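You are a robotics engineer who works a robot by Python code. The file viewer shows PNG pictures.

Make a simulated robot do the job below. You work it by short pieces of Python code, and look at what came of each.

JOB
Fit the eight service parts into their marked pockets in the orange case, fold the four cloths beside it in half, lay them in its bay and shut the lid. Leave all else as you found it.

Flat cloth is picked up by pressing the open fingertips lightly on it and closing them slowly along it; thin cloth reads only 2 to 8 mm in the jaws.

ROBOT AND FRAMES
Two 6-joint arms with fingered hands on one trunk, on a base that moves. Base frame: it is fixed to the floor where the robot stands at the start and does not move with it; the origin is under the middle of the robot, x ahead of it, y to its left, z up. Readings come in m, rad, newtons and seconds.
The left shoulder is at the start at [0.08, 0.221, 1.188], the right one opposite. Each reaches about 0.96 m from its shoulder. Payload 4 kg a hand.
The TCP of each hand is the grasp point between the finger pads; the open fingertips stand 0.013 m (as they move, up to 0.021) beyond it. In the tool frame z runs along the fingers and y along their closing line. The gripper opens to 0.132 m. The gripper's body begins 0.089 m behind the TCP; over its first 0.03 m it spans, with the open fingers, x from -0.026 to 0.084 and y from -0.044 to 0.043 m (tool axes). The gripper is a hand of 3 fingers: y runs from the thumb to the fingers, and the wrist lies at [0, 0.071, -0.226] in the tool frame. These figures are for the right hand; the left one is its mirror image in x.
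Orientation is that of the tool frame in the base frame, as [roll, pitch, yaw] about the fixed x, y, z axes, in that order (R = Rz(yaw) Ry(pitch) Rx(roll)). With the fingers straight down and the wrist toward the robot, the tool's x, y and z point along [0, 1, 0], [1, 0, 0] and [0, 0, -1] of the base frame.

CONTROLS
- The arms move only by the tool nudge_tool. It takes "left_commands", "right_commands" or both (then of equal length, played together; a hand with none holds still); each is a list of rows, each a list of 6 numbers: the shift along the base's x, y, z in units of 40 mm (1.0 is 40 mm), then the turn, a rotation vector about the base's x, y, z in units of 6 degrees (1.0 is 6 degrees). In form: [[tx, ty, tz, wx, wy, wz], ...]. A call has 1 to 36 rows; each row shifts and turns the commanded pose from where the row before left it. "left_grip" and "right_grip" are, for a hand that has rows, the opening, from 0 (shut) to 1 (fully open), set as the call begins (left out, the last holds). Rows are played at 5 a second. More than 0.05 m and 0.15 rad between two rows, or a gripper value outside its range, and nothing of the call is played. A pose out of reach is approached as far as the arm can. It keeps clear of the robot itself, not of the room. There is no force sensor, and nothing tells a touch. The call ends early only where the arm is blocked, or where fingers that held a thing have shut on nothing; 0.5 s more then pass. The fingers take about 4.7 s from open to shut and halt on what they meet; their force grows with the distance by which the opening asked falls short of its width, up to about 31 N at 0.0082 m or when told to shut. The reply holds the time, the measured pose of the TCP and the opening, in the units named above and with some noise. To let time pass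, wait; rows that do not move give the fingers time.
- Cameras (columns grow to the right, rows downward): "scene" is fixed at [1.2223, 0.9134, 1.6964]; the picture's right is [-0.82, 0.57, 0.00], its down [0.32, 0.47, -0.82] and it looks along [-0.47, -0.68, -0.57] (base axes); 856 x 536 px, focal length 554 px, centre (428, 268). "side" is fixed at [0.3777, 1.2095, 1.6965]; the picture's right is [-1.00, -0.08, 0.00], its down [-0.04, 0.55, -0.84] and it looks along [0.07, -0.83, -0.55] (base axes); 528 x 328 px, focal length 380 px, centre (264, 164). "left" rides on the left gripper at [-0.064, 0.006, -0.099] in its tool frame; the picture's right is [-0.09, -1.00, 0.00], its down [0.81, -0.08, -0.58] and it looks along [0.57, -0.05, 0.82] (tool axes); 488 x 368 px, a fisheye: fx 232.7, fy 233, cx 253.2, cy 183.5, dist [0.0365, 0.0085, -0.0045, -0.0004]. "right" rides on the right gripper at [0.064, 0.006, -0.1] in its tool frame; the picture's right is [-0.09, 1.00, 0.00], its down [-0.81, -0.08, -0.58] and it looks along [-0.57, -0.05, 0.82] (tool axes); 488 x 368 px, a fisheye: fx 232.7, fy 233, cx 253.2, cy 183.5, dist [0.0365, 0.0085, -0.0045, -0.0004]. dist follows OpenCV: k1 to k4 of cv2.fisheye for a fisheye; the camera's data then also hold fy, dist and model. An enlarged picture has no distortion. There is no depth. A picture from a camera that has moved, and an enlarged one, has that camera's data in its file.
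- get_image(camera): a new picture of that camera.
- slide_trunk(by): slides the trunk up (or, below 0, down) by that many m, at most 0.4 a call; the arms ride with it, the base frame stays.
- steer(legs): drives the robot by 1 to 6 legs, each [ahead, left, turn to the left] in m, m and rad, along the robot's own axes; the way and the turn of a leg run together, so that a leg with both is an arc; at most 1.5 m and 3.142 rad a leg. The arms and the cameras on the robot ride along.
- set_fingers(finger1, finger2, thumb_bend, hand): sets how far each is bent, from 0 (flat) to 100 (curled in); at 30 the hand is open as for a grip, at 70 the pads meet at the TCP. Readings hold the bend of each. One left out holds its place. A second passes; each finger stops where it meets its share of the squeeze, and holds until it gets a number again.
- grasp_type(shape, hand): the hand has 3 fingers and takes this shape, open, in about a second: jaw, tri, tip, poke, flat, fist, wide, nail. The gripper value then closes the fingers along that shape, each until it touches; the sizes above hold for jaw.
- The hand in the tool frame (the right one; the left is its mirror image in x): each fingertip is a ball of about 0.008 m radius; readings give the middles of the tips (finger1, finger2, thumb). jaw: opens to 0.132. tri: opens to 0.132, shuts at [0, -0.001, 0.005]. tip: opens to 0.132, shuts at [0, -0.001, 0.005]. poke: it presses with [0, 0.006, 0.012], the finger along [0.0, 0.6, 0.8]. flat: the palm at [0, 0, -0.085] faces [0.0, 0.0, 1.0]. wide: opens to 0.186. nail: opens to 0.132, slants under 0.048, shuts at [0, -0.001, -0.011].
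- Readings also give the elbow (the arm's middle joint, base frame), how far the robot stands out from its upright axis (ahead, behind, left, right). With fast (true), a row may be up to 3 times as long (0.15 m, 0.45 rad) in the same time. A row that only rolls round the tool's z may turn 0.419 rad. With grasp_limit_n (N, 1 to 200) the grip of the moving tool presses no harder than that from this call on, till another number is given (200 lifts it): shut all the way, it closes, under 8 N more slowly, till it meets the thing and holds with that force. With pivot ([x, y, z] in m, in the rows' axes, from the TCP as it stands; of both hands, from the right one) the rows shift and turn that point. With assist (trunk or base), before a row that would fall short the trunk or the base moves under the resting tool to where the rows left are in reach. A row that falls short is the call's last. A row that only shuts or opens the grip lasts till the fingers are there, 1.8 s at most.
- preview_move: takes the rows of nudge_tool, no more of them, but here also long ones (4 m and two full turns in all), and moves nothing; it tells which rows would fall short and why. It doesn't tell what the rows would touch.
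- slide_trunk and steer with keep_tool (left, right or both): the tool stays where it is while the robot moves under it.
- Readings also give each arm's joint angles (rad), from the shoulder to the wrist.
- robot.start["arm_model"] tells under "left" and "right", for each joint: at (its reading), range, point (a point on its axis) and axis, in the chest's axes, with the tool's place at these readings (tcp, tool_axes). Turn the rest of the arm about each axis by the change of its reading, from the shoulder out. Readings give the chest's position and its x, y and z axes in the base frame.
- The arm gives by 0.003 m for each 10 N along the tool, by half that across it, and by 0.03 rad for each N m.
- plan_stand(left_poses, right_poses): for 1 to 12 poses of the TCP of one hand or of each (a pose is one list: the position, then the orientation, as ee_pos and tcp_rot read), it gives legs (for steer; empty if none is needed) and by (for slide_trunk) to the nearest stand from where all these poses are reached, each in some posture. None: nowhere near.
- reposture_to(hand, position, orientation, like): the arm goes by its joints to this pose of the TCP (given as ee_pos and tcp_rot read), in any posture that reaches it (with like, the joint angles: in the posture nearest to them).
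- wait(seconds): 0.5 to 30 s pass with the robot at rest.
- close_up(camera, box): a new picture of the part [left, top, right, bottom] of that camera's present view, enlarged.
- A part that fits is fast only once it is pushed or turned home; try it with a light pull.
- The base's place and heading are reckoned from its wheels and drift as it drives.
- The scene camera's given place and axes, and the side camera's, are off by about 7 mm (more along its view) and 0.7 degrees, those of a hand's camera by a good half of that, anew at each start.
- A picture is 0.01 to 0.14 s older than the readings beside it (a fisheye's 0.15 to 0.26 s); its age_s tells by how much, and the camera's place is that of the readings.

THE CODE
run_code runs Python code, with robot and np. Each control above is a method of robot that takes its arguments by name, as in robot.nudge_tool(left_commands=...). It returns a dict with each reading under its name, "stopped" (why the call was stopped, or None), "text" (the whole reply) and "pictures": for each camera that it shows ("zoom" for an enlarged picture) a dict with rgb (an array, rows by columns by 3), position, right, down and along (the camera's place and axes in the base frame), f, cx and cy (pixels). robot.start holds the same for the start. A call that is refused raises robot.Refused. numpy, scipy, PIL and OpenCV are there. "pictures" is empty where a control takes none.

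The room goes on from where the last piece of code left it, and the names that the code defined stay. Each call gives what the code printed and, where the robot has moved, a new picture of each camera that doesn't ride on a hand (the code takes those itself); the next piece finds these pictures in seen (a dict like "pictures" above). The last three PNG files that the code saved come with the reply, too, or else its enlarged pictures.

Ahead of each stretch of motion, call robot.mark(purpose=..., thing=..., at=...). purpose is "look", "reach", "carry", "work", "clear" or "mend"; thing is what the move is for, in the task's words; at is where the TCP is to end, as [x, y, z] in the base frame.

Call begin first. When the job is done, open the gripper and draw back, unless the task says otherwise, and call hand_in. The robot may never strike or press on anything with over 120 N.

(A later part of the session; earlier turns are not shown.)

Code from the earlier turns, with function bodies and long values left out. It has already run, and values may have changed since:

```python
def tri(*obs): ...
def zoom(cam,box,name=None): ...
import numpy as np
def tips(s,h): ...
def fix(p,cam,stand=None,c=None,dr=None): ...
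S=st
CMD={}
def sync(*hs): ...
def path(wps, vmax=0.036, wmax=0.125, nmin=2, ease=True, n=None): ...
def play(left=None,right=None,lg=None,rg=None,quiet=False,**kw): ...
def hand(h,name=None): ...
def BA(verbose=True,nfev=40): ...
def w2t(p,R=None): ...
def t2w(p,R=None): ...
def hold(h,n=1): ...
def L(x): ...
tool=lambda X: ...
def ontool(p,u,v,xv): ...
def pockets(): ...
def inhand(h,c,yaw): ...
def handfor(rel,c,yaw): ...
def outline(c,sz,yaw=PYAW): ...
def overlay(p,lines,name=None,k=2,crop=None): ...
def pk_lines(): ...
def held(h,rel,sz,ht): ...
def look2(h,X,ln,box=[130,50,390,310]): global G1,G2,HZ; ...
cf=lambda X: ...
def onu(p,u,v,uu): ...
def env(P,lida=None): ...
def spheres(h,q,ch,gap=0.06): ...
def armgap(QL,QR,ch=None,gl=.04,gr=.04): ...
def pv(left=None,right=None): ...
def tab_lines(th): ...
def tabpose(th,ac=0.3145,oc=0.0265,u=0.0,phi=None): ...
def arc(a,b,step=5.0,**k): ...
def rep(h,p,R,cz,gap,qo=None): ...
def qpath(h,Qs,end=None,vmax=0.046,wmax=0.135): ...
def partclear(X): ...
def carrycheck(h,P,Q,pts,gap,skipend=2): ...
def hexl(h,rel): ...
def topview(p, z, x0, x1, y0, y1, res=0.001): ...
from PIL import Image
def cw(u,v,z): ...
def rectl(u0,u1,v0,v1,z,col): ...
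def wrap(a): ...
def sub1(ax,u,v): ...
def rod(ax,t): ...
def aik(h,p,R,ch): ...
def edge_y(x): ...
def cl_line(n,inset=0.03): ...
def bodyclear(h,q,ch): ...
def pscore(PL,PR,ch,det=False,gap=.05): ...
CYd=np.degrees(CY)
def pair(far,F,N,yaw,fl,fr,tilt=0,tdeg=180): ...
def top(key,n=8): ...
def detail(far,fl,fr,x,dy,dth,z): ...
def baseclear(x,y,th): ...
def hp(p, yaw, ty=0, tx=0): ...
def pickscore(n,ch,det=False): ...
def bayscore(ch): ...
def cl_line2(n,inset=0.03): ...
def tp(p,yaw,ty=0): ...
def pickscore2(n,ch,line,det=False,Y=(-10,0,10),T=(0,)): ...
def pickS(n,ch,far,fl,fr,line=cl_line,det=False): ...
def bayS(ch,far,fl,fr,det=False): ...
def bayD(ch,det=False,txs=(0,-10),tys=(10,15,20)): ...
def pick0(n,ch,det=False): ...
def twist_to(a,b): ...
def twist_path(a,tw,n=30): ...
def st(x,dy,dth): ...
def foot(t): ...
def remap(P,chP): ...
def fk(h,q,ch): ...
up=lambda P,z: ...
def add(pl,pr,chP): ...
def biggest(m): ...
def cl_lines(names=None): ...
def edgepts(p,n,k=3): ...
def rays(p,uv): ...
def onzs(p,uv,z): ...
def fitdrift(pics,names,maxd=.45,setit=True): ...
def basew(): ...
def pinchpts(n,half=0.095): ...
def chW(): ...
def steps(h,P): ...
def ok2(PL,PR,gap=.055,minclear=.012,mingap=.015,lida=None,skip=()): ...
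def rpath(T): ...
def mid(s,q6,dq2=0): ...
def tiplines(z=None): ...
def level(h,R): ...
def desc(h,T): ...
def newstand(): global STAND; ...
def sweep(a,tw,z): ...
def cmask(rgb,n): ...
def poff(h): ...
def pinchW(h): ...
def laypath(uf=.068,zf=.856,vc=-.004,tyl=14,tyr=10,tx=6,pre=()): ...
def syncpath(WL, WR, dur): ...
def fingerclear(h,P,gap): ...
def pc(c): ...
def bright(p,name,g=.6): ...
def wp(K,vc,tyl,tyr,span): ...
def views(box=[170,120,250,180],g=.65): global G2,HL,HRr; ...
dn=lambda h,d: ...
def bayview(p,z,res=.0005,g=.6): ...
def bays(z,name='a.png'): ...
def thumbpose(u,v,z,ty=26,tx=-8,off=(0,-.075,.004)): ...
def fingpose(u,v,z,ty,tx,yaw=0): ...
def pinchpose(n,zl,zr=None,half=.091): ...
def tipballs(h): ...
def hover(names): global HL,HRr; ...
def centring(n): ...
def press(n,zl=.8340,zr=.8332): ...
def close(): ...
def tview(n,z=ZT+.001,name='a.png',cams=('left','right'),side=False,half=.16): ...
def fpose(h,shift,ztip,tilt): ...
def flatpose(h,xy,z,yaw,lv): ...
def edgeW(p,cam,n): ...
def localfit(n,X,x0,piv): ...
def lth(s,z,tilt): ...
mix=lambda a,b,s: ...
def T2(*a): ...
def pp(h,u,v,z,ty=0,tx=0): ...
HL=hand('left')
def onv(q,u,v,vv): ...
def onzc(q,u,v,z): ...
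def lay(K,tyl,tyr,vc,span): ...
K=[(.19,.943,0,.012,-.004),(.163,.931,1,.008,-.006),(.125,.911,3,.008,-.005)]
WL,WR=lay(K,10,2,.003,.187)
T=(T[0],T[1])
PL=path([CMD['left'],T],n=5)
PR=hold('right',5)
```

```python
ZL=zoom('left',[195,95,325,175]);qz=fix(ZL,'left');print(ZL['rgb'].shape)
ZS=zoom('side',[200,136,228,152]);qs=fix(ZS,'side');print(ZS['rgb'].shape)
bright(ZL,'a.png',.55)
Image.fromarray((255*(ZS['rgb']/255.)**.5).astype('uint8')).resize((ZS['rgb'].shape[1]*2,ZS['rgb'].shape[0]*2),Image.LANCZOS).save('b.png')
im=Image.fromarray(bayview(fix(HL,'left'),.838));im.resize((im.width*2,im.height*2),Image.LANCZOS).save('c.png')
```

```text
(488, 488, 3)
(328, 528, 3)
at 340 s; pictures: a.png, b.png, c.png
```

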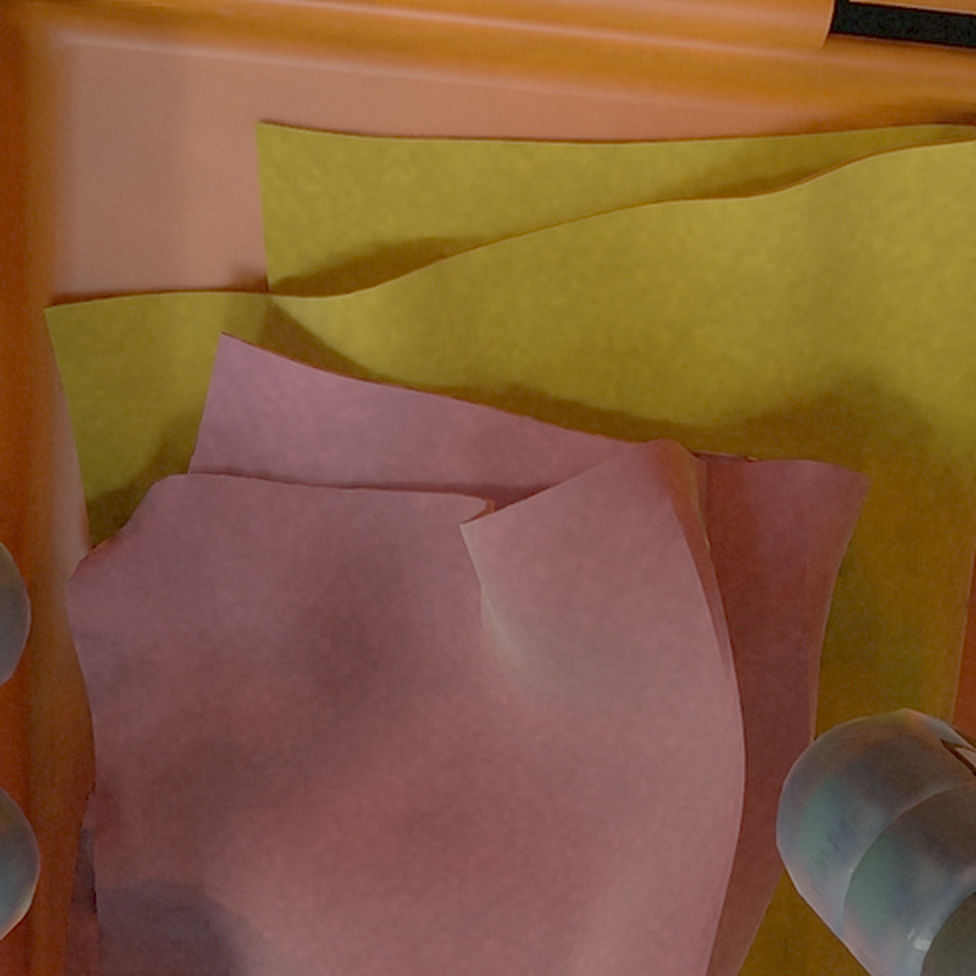

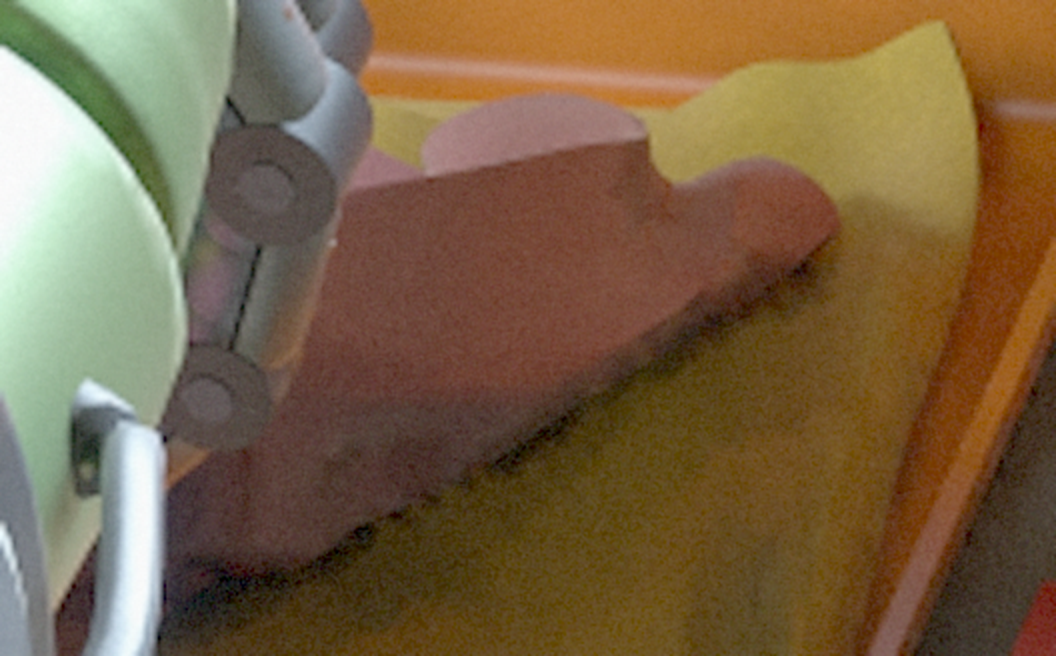

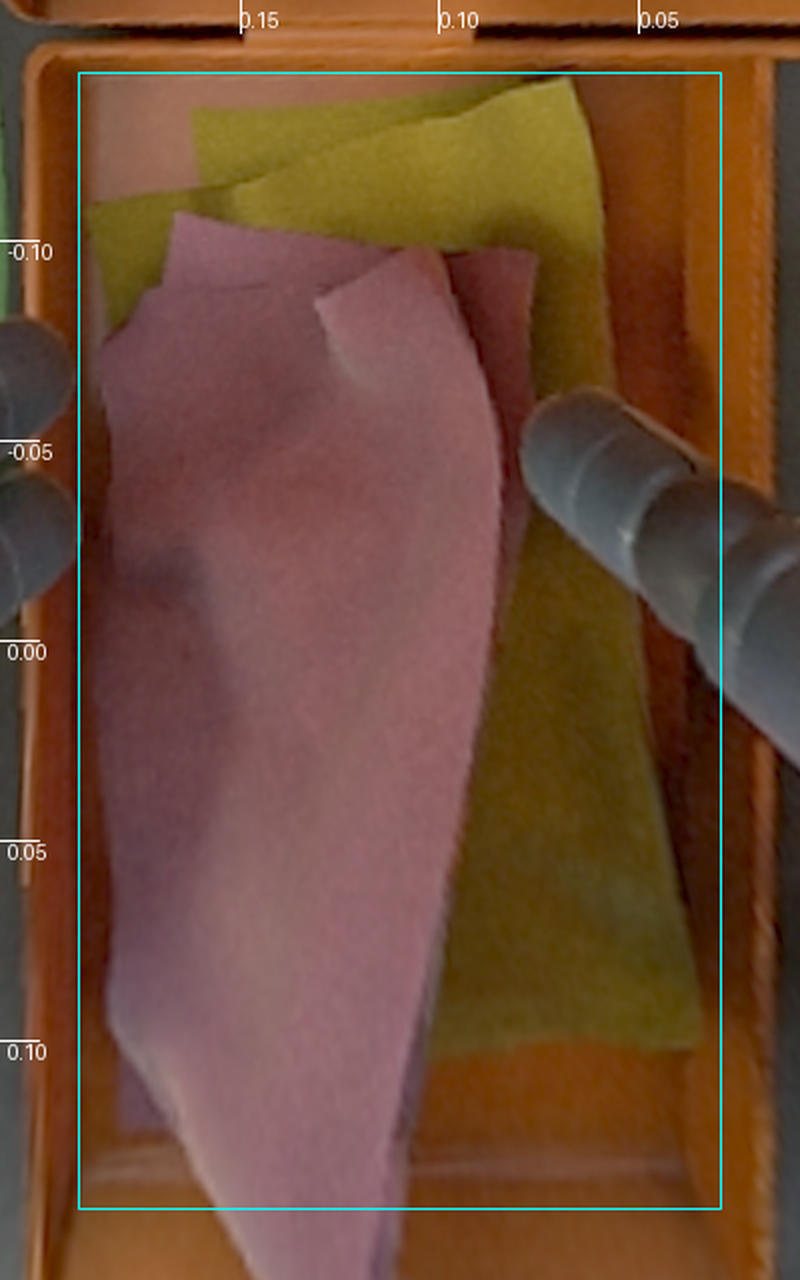

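```python
def T3(a,b):
    x,e=tri((qz,a[0]/2,a[1]/2),(qs,b[0]/2,b[1]/2));return np.round(cf(x),4),np.round(e,4)
for nm,a,b in (('topfold',(665,440),(645,132)),('arch',(570,475),(545,95)),('pleat',(462,523),(423,155)),('crease',(868,478),(836,212)),('valley',(712,458),(672,185)),('loop',(810,462),(765,158))):
    print(nm,T3(a,b))
print(S['right_fingertips'],S['right_bend'])
```

```text
topfold (array([ 0.103 , -0.1004,  0.8422]), array([0.0028, 0.0028]))
arch (array([ 0.116 , -0.0959,  0.8498]), array([0.0029, 0.0029]))
pleat (array([ 0.1304, -0.0868,  0.8442]), array([0.0015, 0.0015]))
crease (array([ 0.0733, -0.0963,  0.8341]), array([0.0015, 0.0015]))
valley (array([ 0.0968, -0.0972,  0.8363]), array([0.001, 0.001]))
loop (array([ 0.0838, -0.0987,  0.8407]), array([0.0014, 0.0014]))
[[0.0127, 0.0098, 0.0054], [-0.0121, 0.0177, 0.0021], [-0.0001, -0.0026, 0.0022]] [69.0, 65.0, 74.0]
at 340 s; pictures: none, as the robot has not moved
```

```python
def tpose(h,u,v,z,ty=0,tx=0,yaw=0):
    X,R=hp(cw(u,v,z),CYd+yaw+(180 if h=='right' else 0),ty,tx);return w2t(X-R@np.array([0,0,.0045]),R)
for ty in(8,5,2):
    T=tpose('left',.103,-.068,.8475,ty,0);PL=desc('left',T);PR=hold('right',len(PL))
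    try: ok2(PL,PR,gap=.036,mingap=.005,minclear=0)
    except AssertionError as e: print('X',str(e)[:200])
    print(fingerclear('left',PL,.036))
```

```text
left 6 rows; ik err 0.0001; max dq 0.15; margin 0.82 j6 @0 {'case': (0.058, 'palm', 4), 'lid': (0.048, 'cam', 0)} end q [-0.52  0.44  0.    1.07  0.54 -1.02  2.01]
right 6 rows; ik err 0.0000; max dq 0.01; margin 0.23 j6 @0 {} end q [-0.16 -0.08  0.    1.95  0.66 -1.77  1.75]
arm gap (0.008, 'flange', 'cam', 5) body 0.103 steps [0.044 0.049] [0. 0.]
(0.028, 'divider', 4)
left 6 rows; ik err 0.0001; max dq 0.18; margin 0.80 j6 @0 {'case': (0.059, 'palm', 4), 'lid': (0.048, 'cam', 0)} end q [-0.5   0.48  0.    1.02  0.57 -1.05  2.01]
right 6 rows; ik err 0.0000; max dq 0.01; margin 0.23 j6 @0 {} end q [-0.16 -0.08  0.    1.95  0.66 -1.77  1.75]
arm gap (0.017, 'flange', 'cam', 3) body 0.103 steps [0.044 0.086] [0. 0.]
(0.0281, 'divider', 5)
left 6 rows; ik err 0.0001; max dq 0.21; margin 0.77 j6 @0 {'case': (0.059, 'palm', 4), 'lid': (0.048, 'cam', 0)} end q [-0.49  0.51  0.    0.97  0.61 -1.08  2.01]
right 6 rows; ik err 0.0000; max dq 0.01; margin 0.23 j6 @0 {} end q [-0.16 -0.08  0.    1.95  0.66 -1.77  1.75]
arm gap (0.026, 'flange', 'cam', 3) body 0.103 steps [0.044 0.122] [0. 0.]
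(0.0281, 'divider', 5)
at 340 s; pictures: scene, side
```

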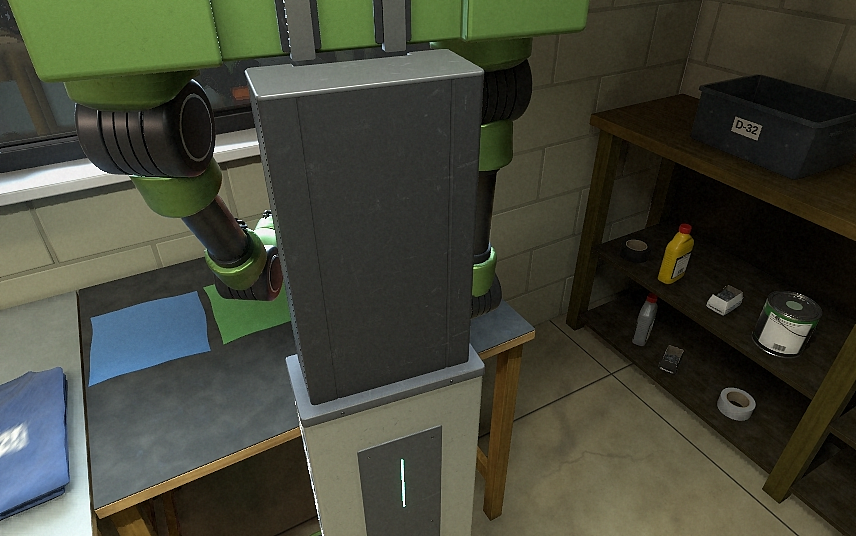

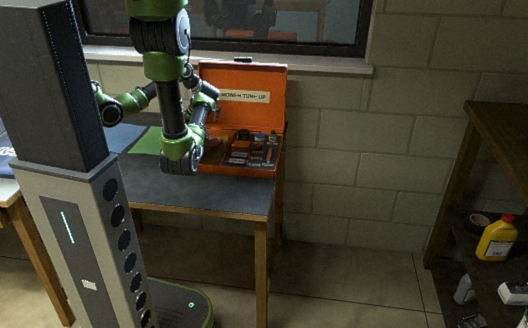

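```python
T=tpose('left',.103,-.068,.8465,3,0);PL=path([CMD['left'],up(T,.035),T],vmax=.028,wmax=.06);PR=hold('right',len(PL))
ok2(PL,PR,gap=.04,mingap=.012)
robot.mark(purpose='mend',thing='pink cloth',at=L(T[0]))
play(PL,None,lg=.04/.132)
print([np.round(cf(t2w(t)),4) for t in tips(S,'left')])
views()
```

```text
left 6 rows; ik err 0.0000; max dq 0.11; margin 0.75 j6 @0 {'case': (0.058, 'palm', 5), 'lid': (0.037, 'cam', 0)} end q [-0.49  0.5   0.    0.98  0.6  -1.07  2.01]
right 6 rows; ik err 0.0000; max dq 0.01; margin 0.23 j6 @0 {} end q [-0.16 -0.08  0.    1.95  0.66 -1.77  1.75]
arm gap (0.023, 'flange', 'cam', 5) body 0.103 steps [0.024 0.051] [0. 0.]
t 341.7 left [ 0.713  -0.2367  0.8512] err mm [-0.2  0.5  0.2] deg [-0.1  -0.08  0.29] gap 0.0403 q [-0.499  0.489  0.     1.011  0.586 -1.075  2.026] chest z 1.4536
[array([ 0.1304, -0.0786,  0.847 ]), array([ 0.1319, -0.0556,  0.846 ]), array([ 0.0739, -0.0675,  0.8472])]
at 342 s; pictures: scene, side, a.png, b.png, c.png
```

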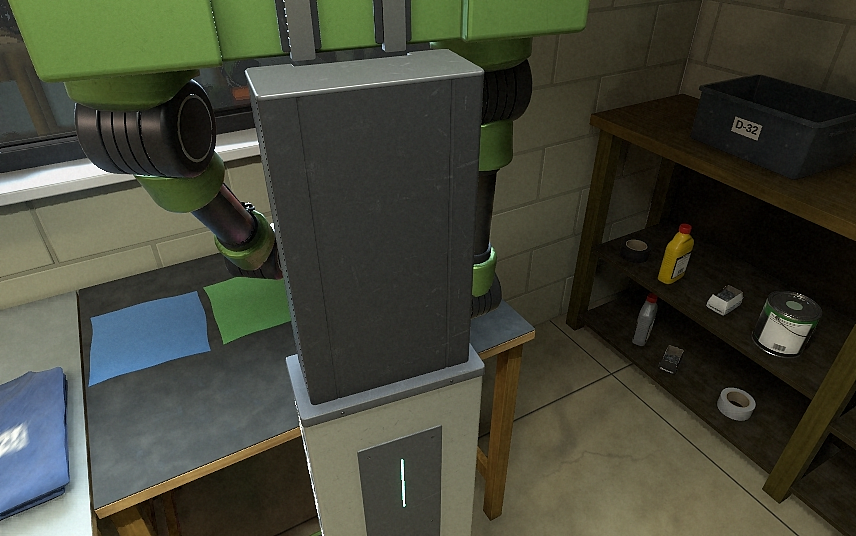

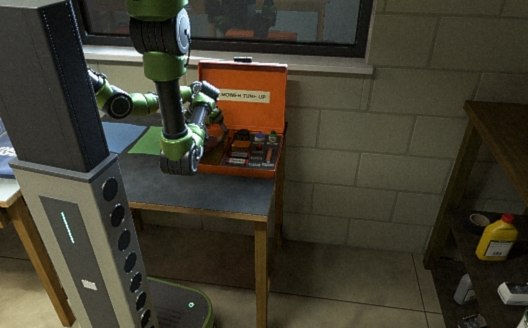

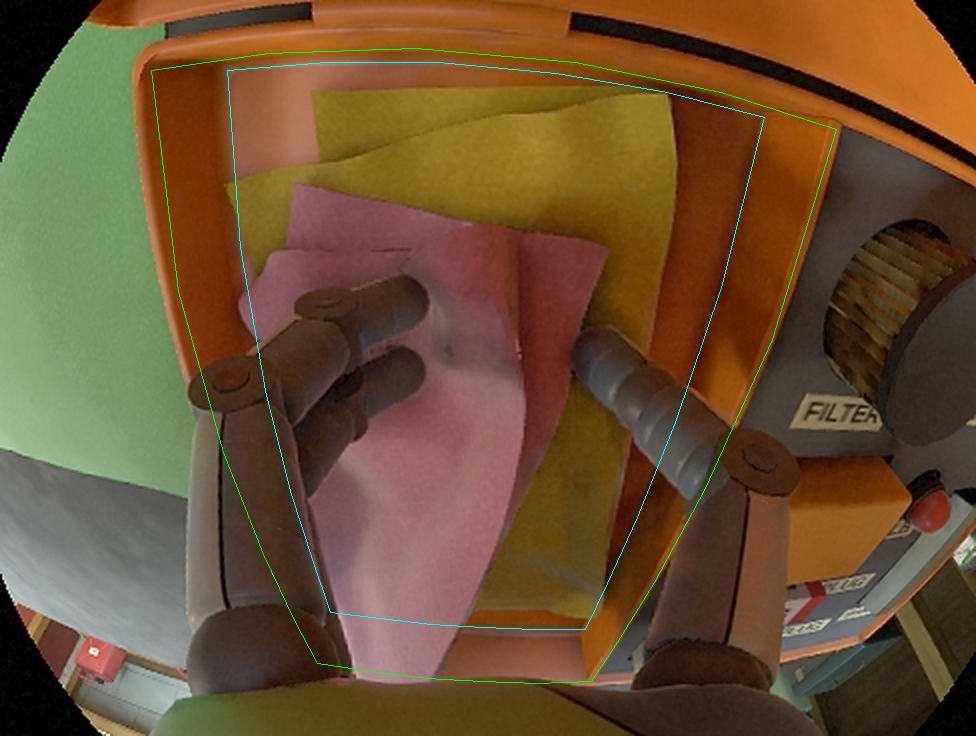

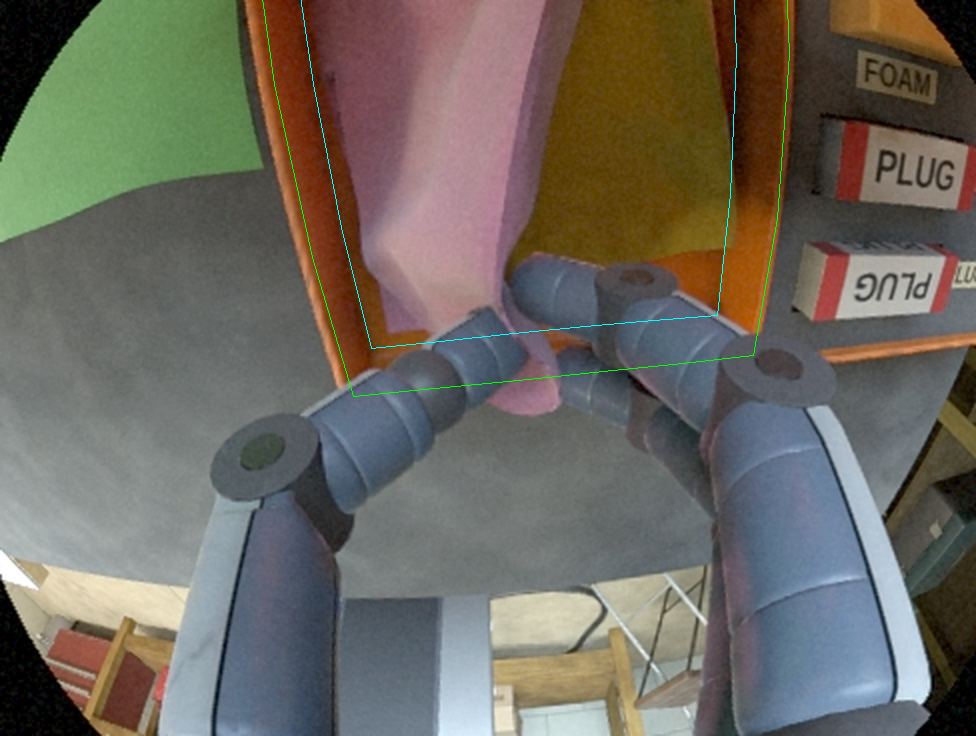

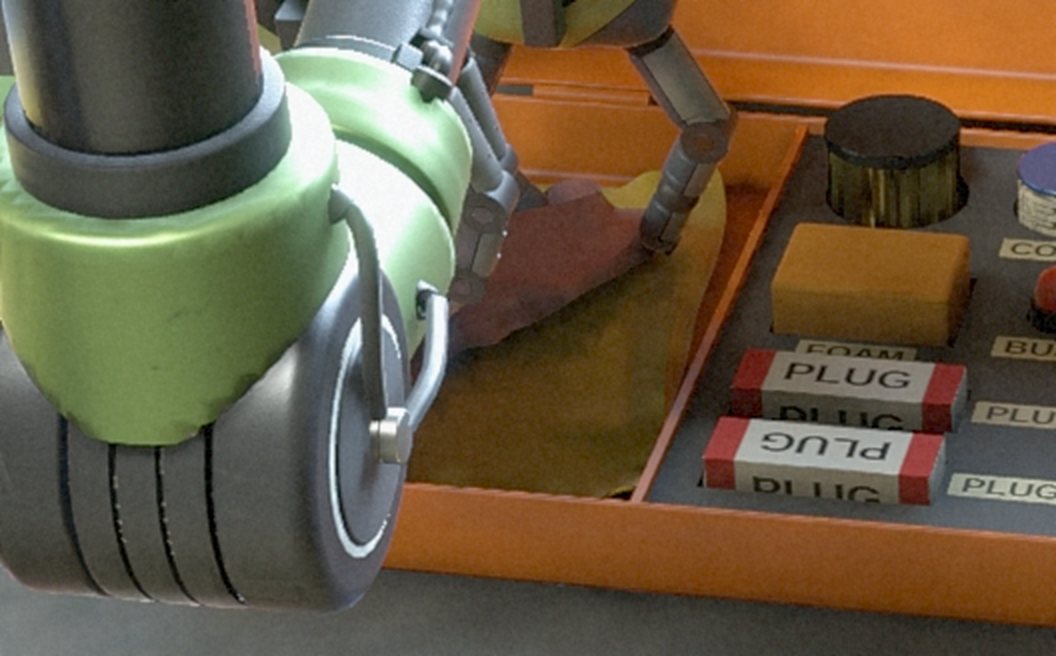

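```python
T=tpose('left',.109,-.066,.8412,3,0);PL=[(CMD['left'][0]+(T[0]-CMD['left'][0])*np.array([1,1,s]),T[1]) for s in(.2,.7,1,1)]
ok2(PL,hold('right',4),gap=.04,mingap=.012)
play(PL,None,lg=.036/.132)
print([np.round(cf(t2w(t)),4) for t in tips(S,'left')])
bright(hand('left'),'b.png',.6)
play(hold('left',1),None,lg=0,grasp_limit_n=15)
print(S['left_fingertips'],S['left_bend'])
bright(zoom('left',[160,80,340,260]),'a.png',.55)
ZS=zoom('side',[200,134,228,152]);bright(ZS,'c.png',.5)
```

```text
left 4 rows; ik err 0.0001; max dq 0.02; margin 0.93 j6 @0 {'case': (0.053, 'palm', 2), 'lid': (0.046, 'cam', 3)} end q [-0.49  0.48  0.    0.99  0.6  -1.07  2.  ]
right 4 rows; ik err 0.0000; max dq 0.01; margin 0.24 j6 @0 {} end q [-0.17 -0.08  0.    1.95  0.66 -1.77  1.75]
arm gap (0.021, 'flange', 'cam', 0) body 0.103 steps [0.006 0.   ] [0. 0.]
t 343.1 left [ 0.7202 -0.2353  0.8461] err mm [0.9 0.4 0.4] deg [-0.1  -0.08  0.29] gap 0.0225 q [-0.49   0.471  0.     1.023  0.59  -1.075  2.016] chest z 1.4536
[array([ 0.1265, -0.0775,  0.8429]), array([ 0.128 , -0.0534,  0.8409]), array([ 0.0909, -0.0652,  0.8433])]
t 344.6 left [ 0.7201 -0.2353  0.846 ] err mm [0.8 0.4 0.3] deg [-0.1  -0.08  0.29] gap 0.0117 q [-0.49   0.471  0.     1.023  0.59  -1.075  2.016] chest z 1.4536
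[[-0.0119, 0.0089, 0.0024], [0.0123, 0.0073, 0.0027], [0.0003, -0.0062, -0.0005]] [70.0, 71.0, 68.0]
at 345 s; pictures: scene, side, b.png, a.png, c.png
```

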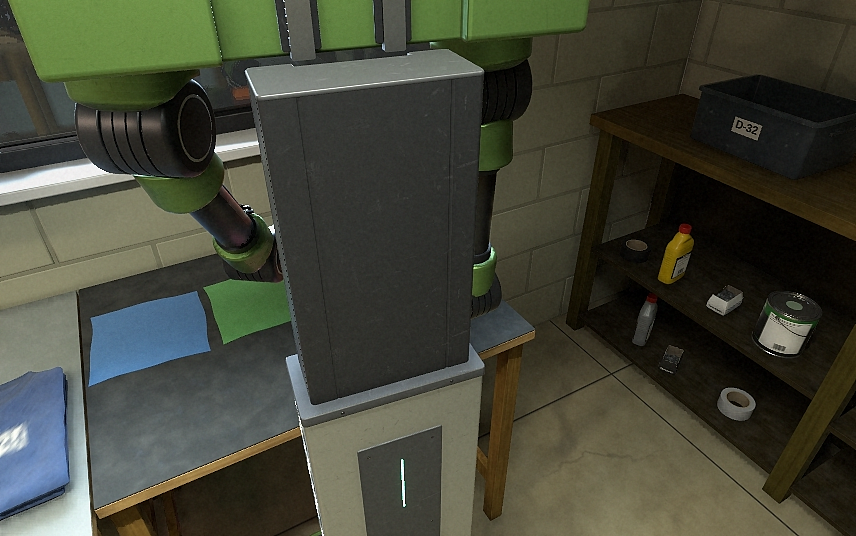

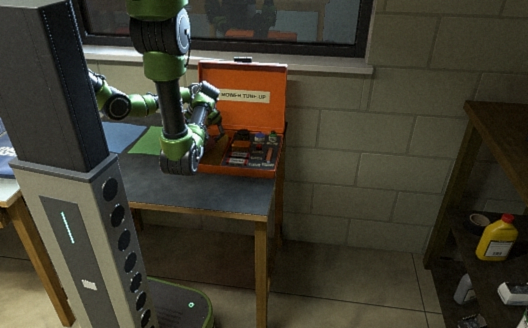

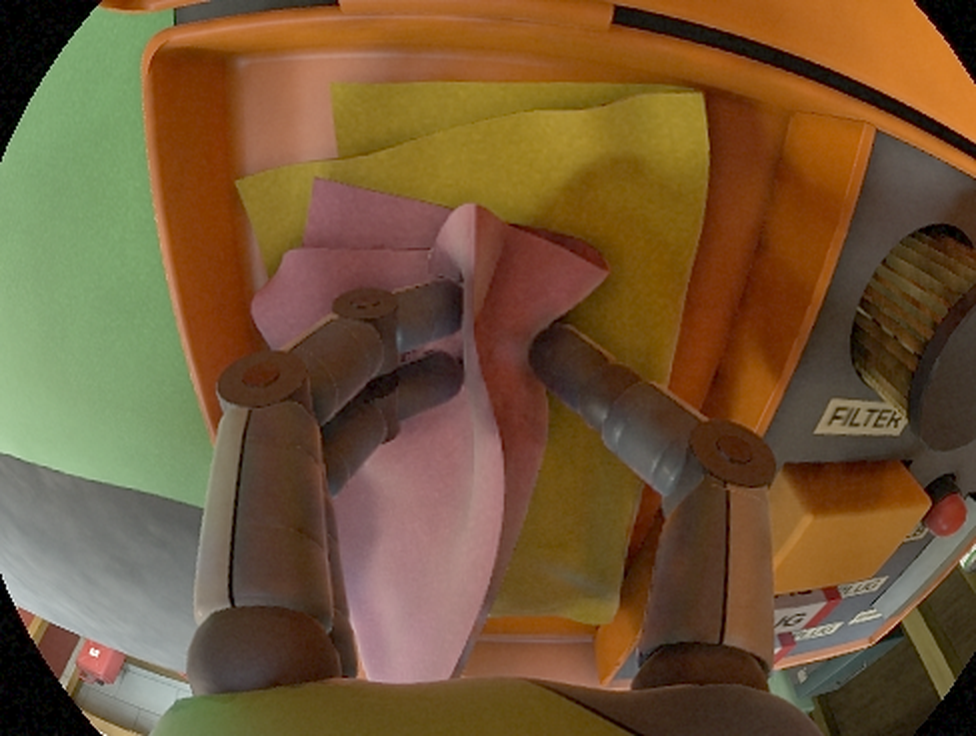

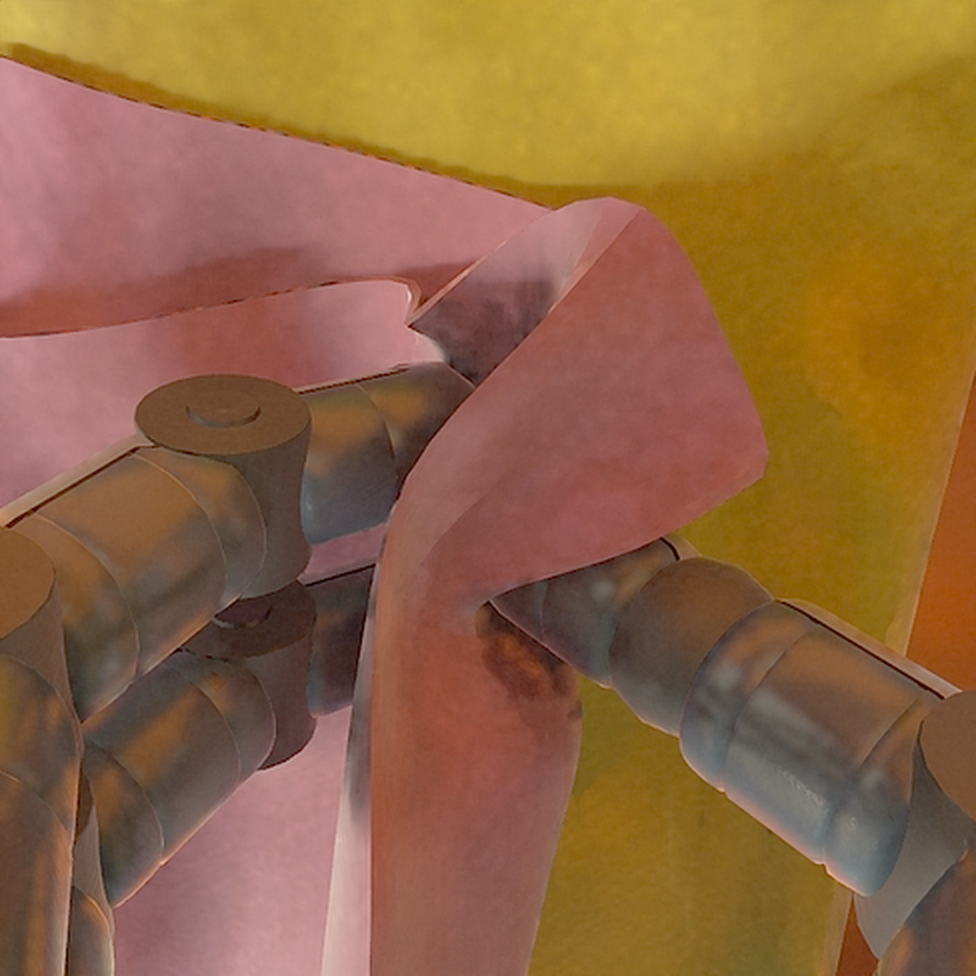

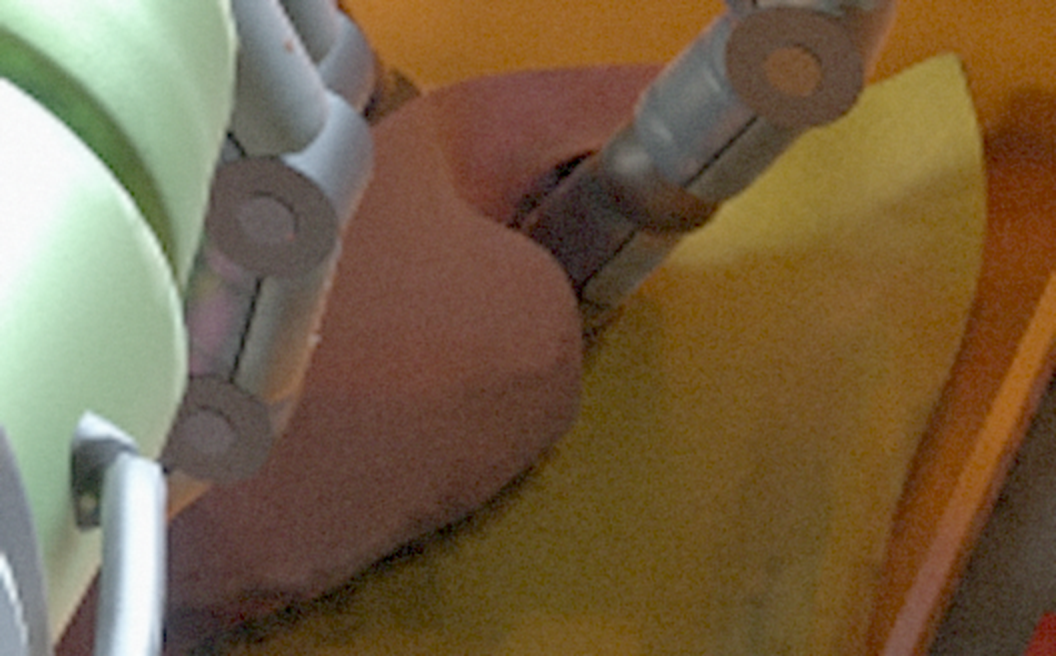

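```python
span=.184;vc=.008
WL=[CMD['left'],pp('left',.115,-.072,.885,5),pp('left',.14,vc-span/2,.955,9),pp('left',.185,vc-span/2,.992,10),pp('left',.228,vc-span/2,.988,10)]
WR=[CMD['right'],pp('right',.128,.1,.925,3,2),pp('right',.14,vc+span/2,.96,3),pp('right',.185,vc+span/2,.995,3),pp('right',.228,vc+span/2,.992,3)]
PL,PR=syncpath(WL,WR,[4,4,3,3])
print(np.round([np.linalg.norm(a[0]-b[0]) for a,b in zip(PL,PR)],3))
ok2(PL,PR,gap=.01,mingap=.012)
robot.mark(purpose='mend',thing='pink cloth',at=L(PL[-1][0]))
play(PL,PR)
views();bright(zoom('left',[185,70,335,220]),'c.png',.6)
```

```text
[0.177 0.178 0.178 0.178 0.179 0.181 0.183 0.185 0.185 0.185 0.185 0.185 0.185 0.185]
left 14 rows; ik err 0.0001; max dq 0.07; margin 0.49 j6 @13 {'case': (0.057, 'palm', 0), 'lid': (0.031, 'cam', 6)} end q [-0.3   0.3   0.    1.68  0.55 -1.51  2.05]
right 14 rows; ik err 0.0001; max dq 0.07; margin 0.14 j6 @9 {} end q [-0.43  0.    0.    2.1   0.67 -1.77  2.09]
arm gap (0.022, 'flange', 'cam', 0) body 0.100 steps [0.022 0.017] [0.023 0.009]
t 347.9 left [ 0.8368 -0.2634  0.9898] err mm [1.5 0.8 0.7] deg [0.09 0.02 0.17] gap 0.0069 q [-0.3    0.298  0.     1.7    0.548 -1.52   2.065] chest z 1.4536
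t 347.9 right [ 0.8579 -0.0819  0.9948] err mm [ 0.1 -0.8 -0.2] deg [-0.08  0.21 -0.04] gap 0.0067 q [-0.429 -0.005  0.     2.114  0.661 -1.775  2.087] chest z 1.4536
at 348 s; pictures: scene, side, a.png, b.png, c.png
```

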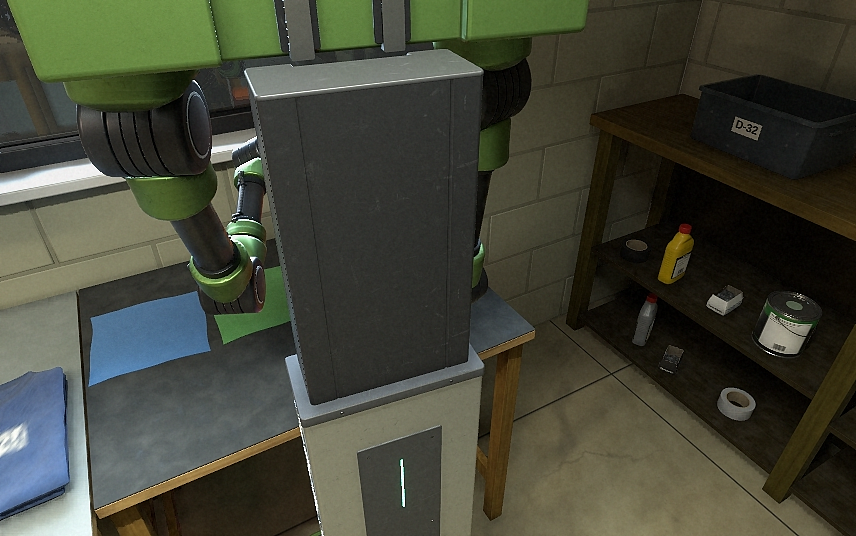

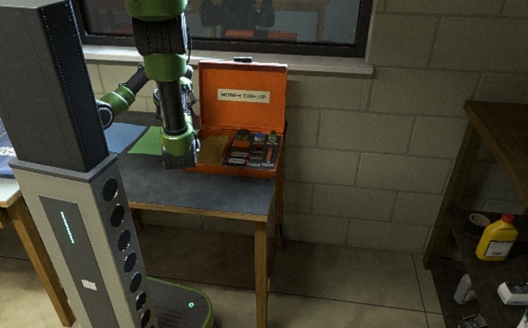

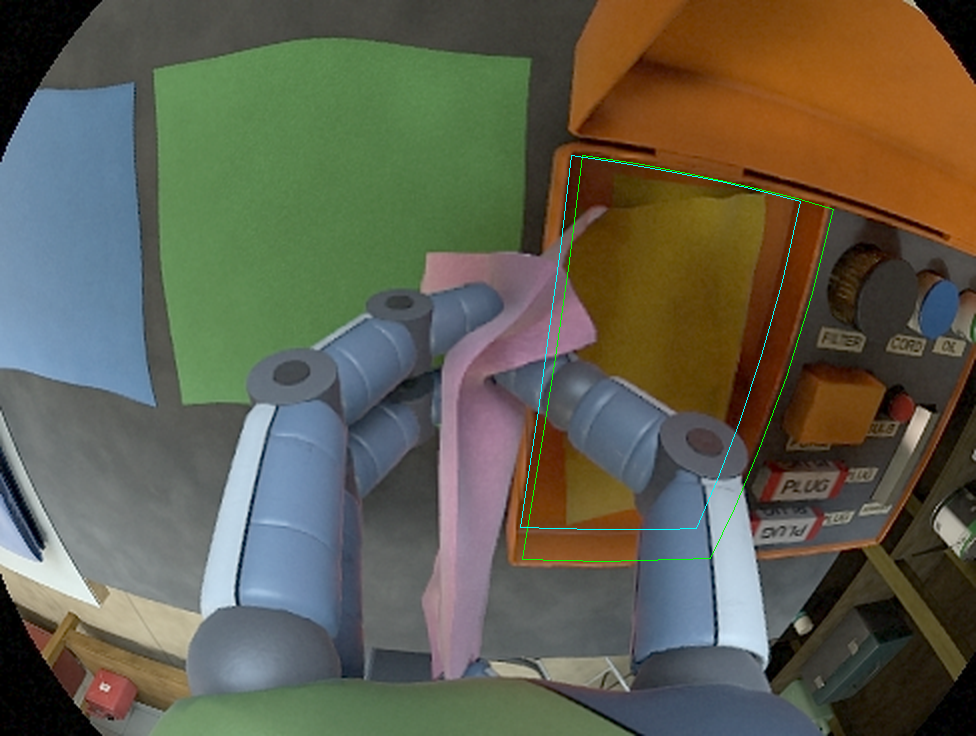

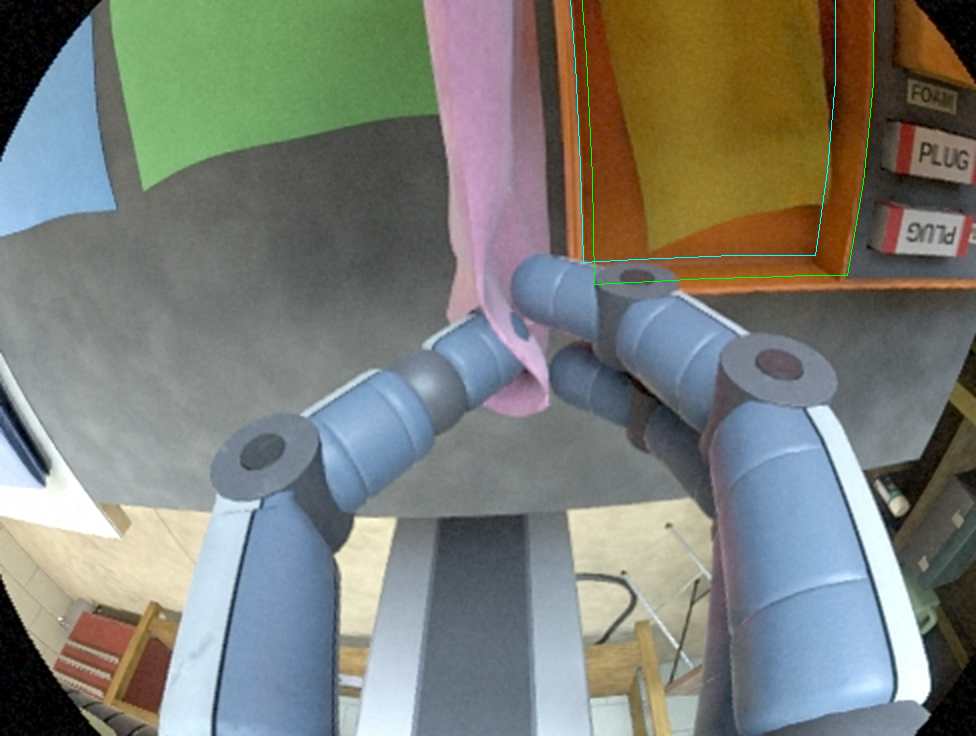

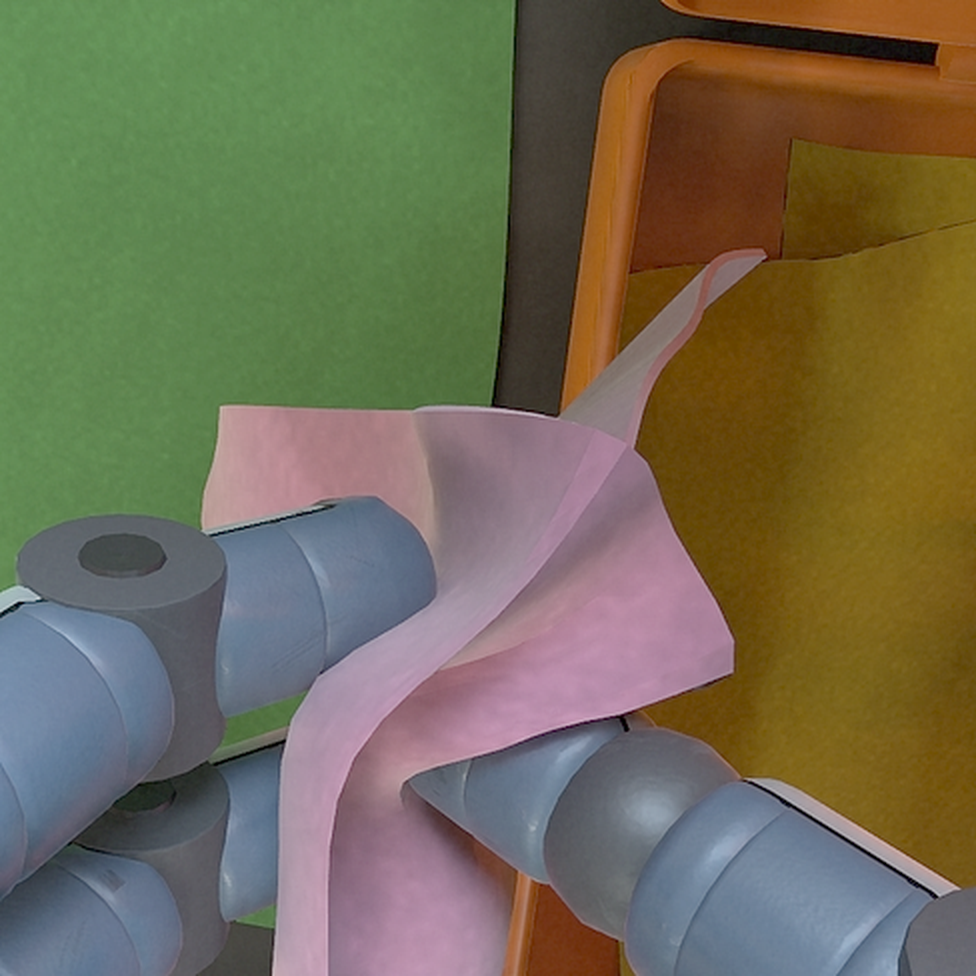

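```python
span=np.linalg.norm((pinchW('left')-pinchW('right'))[:2]);print(span,cf(pinchW('left')),cf(pinchW('right')))
span=.182
K=[(.26,.972,0,.003,-.003),(.245,.949,0,.003,-.003),(.19,.936,1,.003,-.003),(.15,.921,2,.003,-.003),(.118,.899,4,.003,-.002)]
WL,WR=lay(K,10,3,.005,span);PL,PR=syncpath(WL,WR,[3,2,3,3,3])
ok2(PL,PR,gap=.01,mingap=.012)
robot.mark(purpose='carry',thing='pink cloth',at=L(PL[-1][0]))
play(PL,PR)
views()
```

```text
0.18457340046750947 [ 0.2279 -0.0846  0.9869] [0.228 0.1   0.992]
left 14 rows; ik err 0.0000; max dq 0.05; margin 0.48 j6 @1 {'lid': (0.025, 'cam', 11)} end q [-0.45  0.4   0.    1.26  0.59 -1.13  1.99]
right 14 rows; ik err 0.0001; max dq 0.05; margin 0.25 j6 @0 {} end q [-0.15 -0.1   0.    1.94  0.64 -1.74  1.71]
arm gap (0.032, 'palm', 'cam', 13) body 0.100 steps [0.021 0.012] [0.021 0.012]
t 351.6 left [ 0.7295 -0.2558  0.8998] err mm [0.6 0.6 0.6] deg [ 0.3  -0.26  0.15] gap 0.0069 q [-0.457  0.393  0.     1.278  0.585 -1.136  2.002] chest z 1.4536
t 351.6 right [ 0.7478 -0.0758  0.901 ] err mm [-0.3 -0.2 -0.6] deg [-0.11 -0.18  0.1 ] gap 0.0067 q [-0.154 -0.103  0.     1.944  0.641 -1.74   1.705] chest z 1.4536
at 352 s; pictures: scene, side, a.png, b.png, c.png
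```

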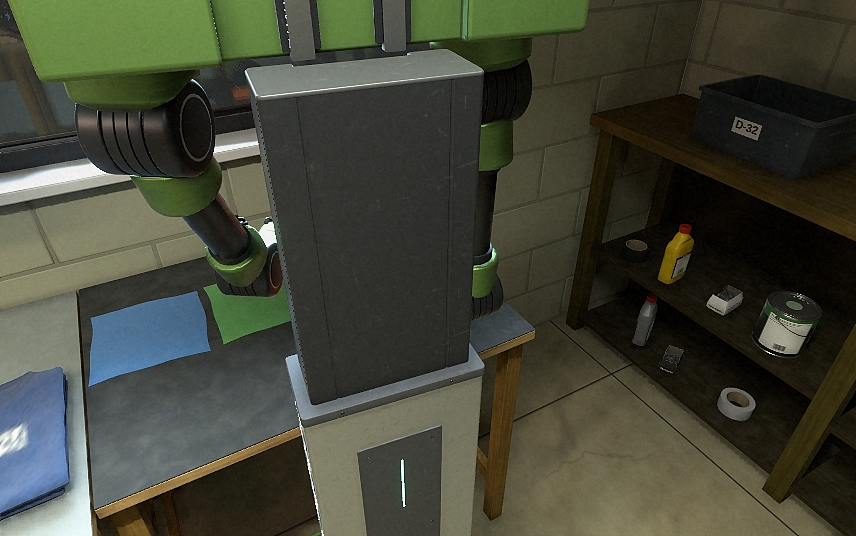

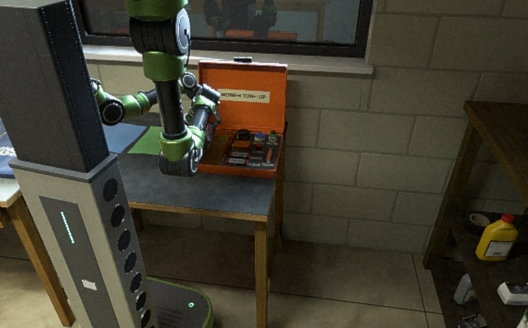

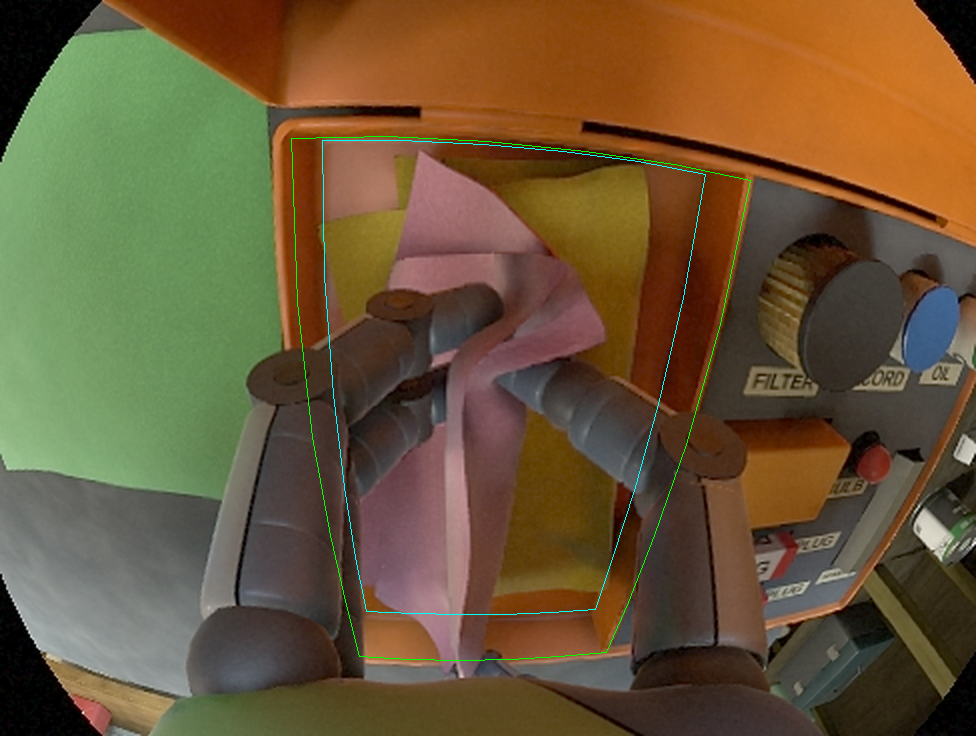

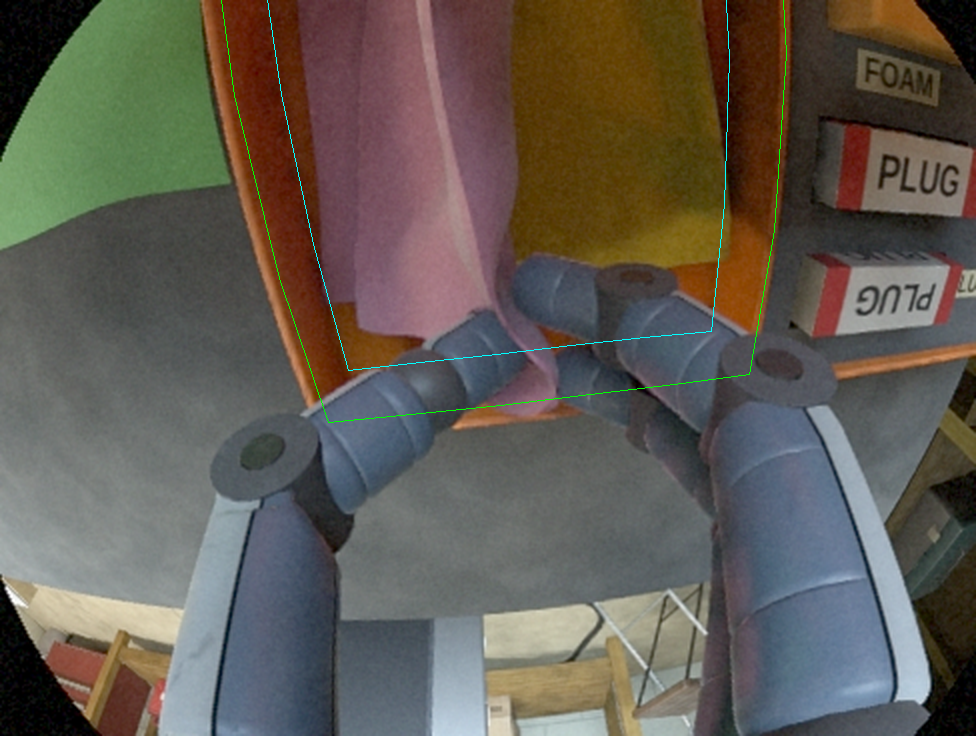

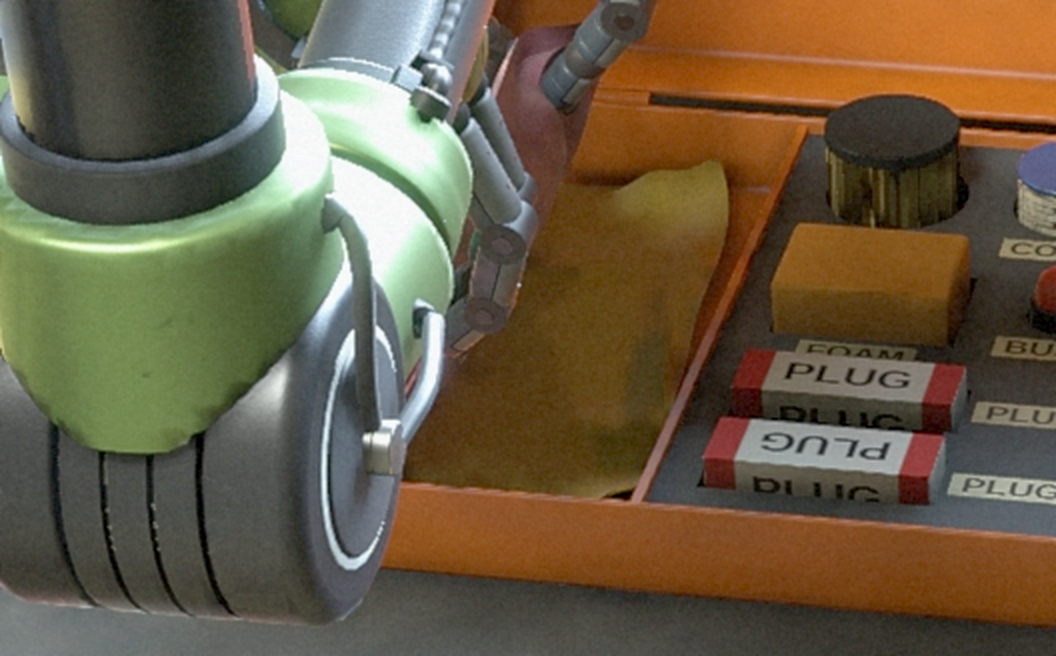

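```python
bright(zoom('left',[140,65,320,245]),'a.png',.55)
bright(zoom('right',[100,0,300,200]),'b.png',.6)
bays(.832,'c.png')
```

```text
at 352 s; pictures: a.png, b.png, c.png
```

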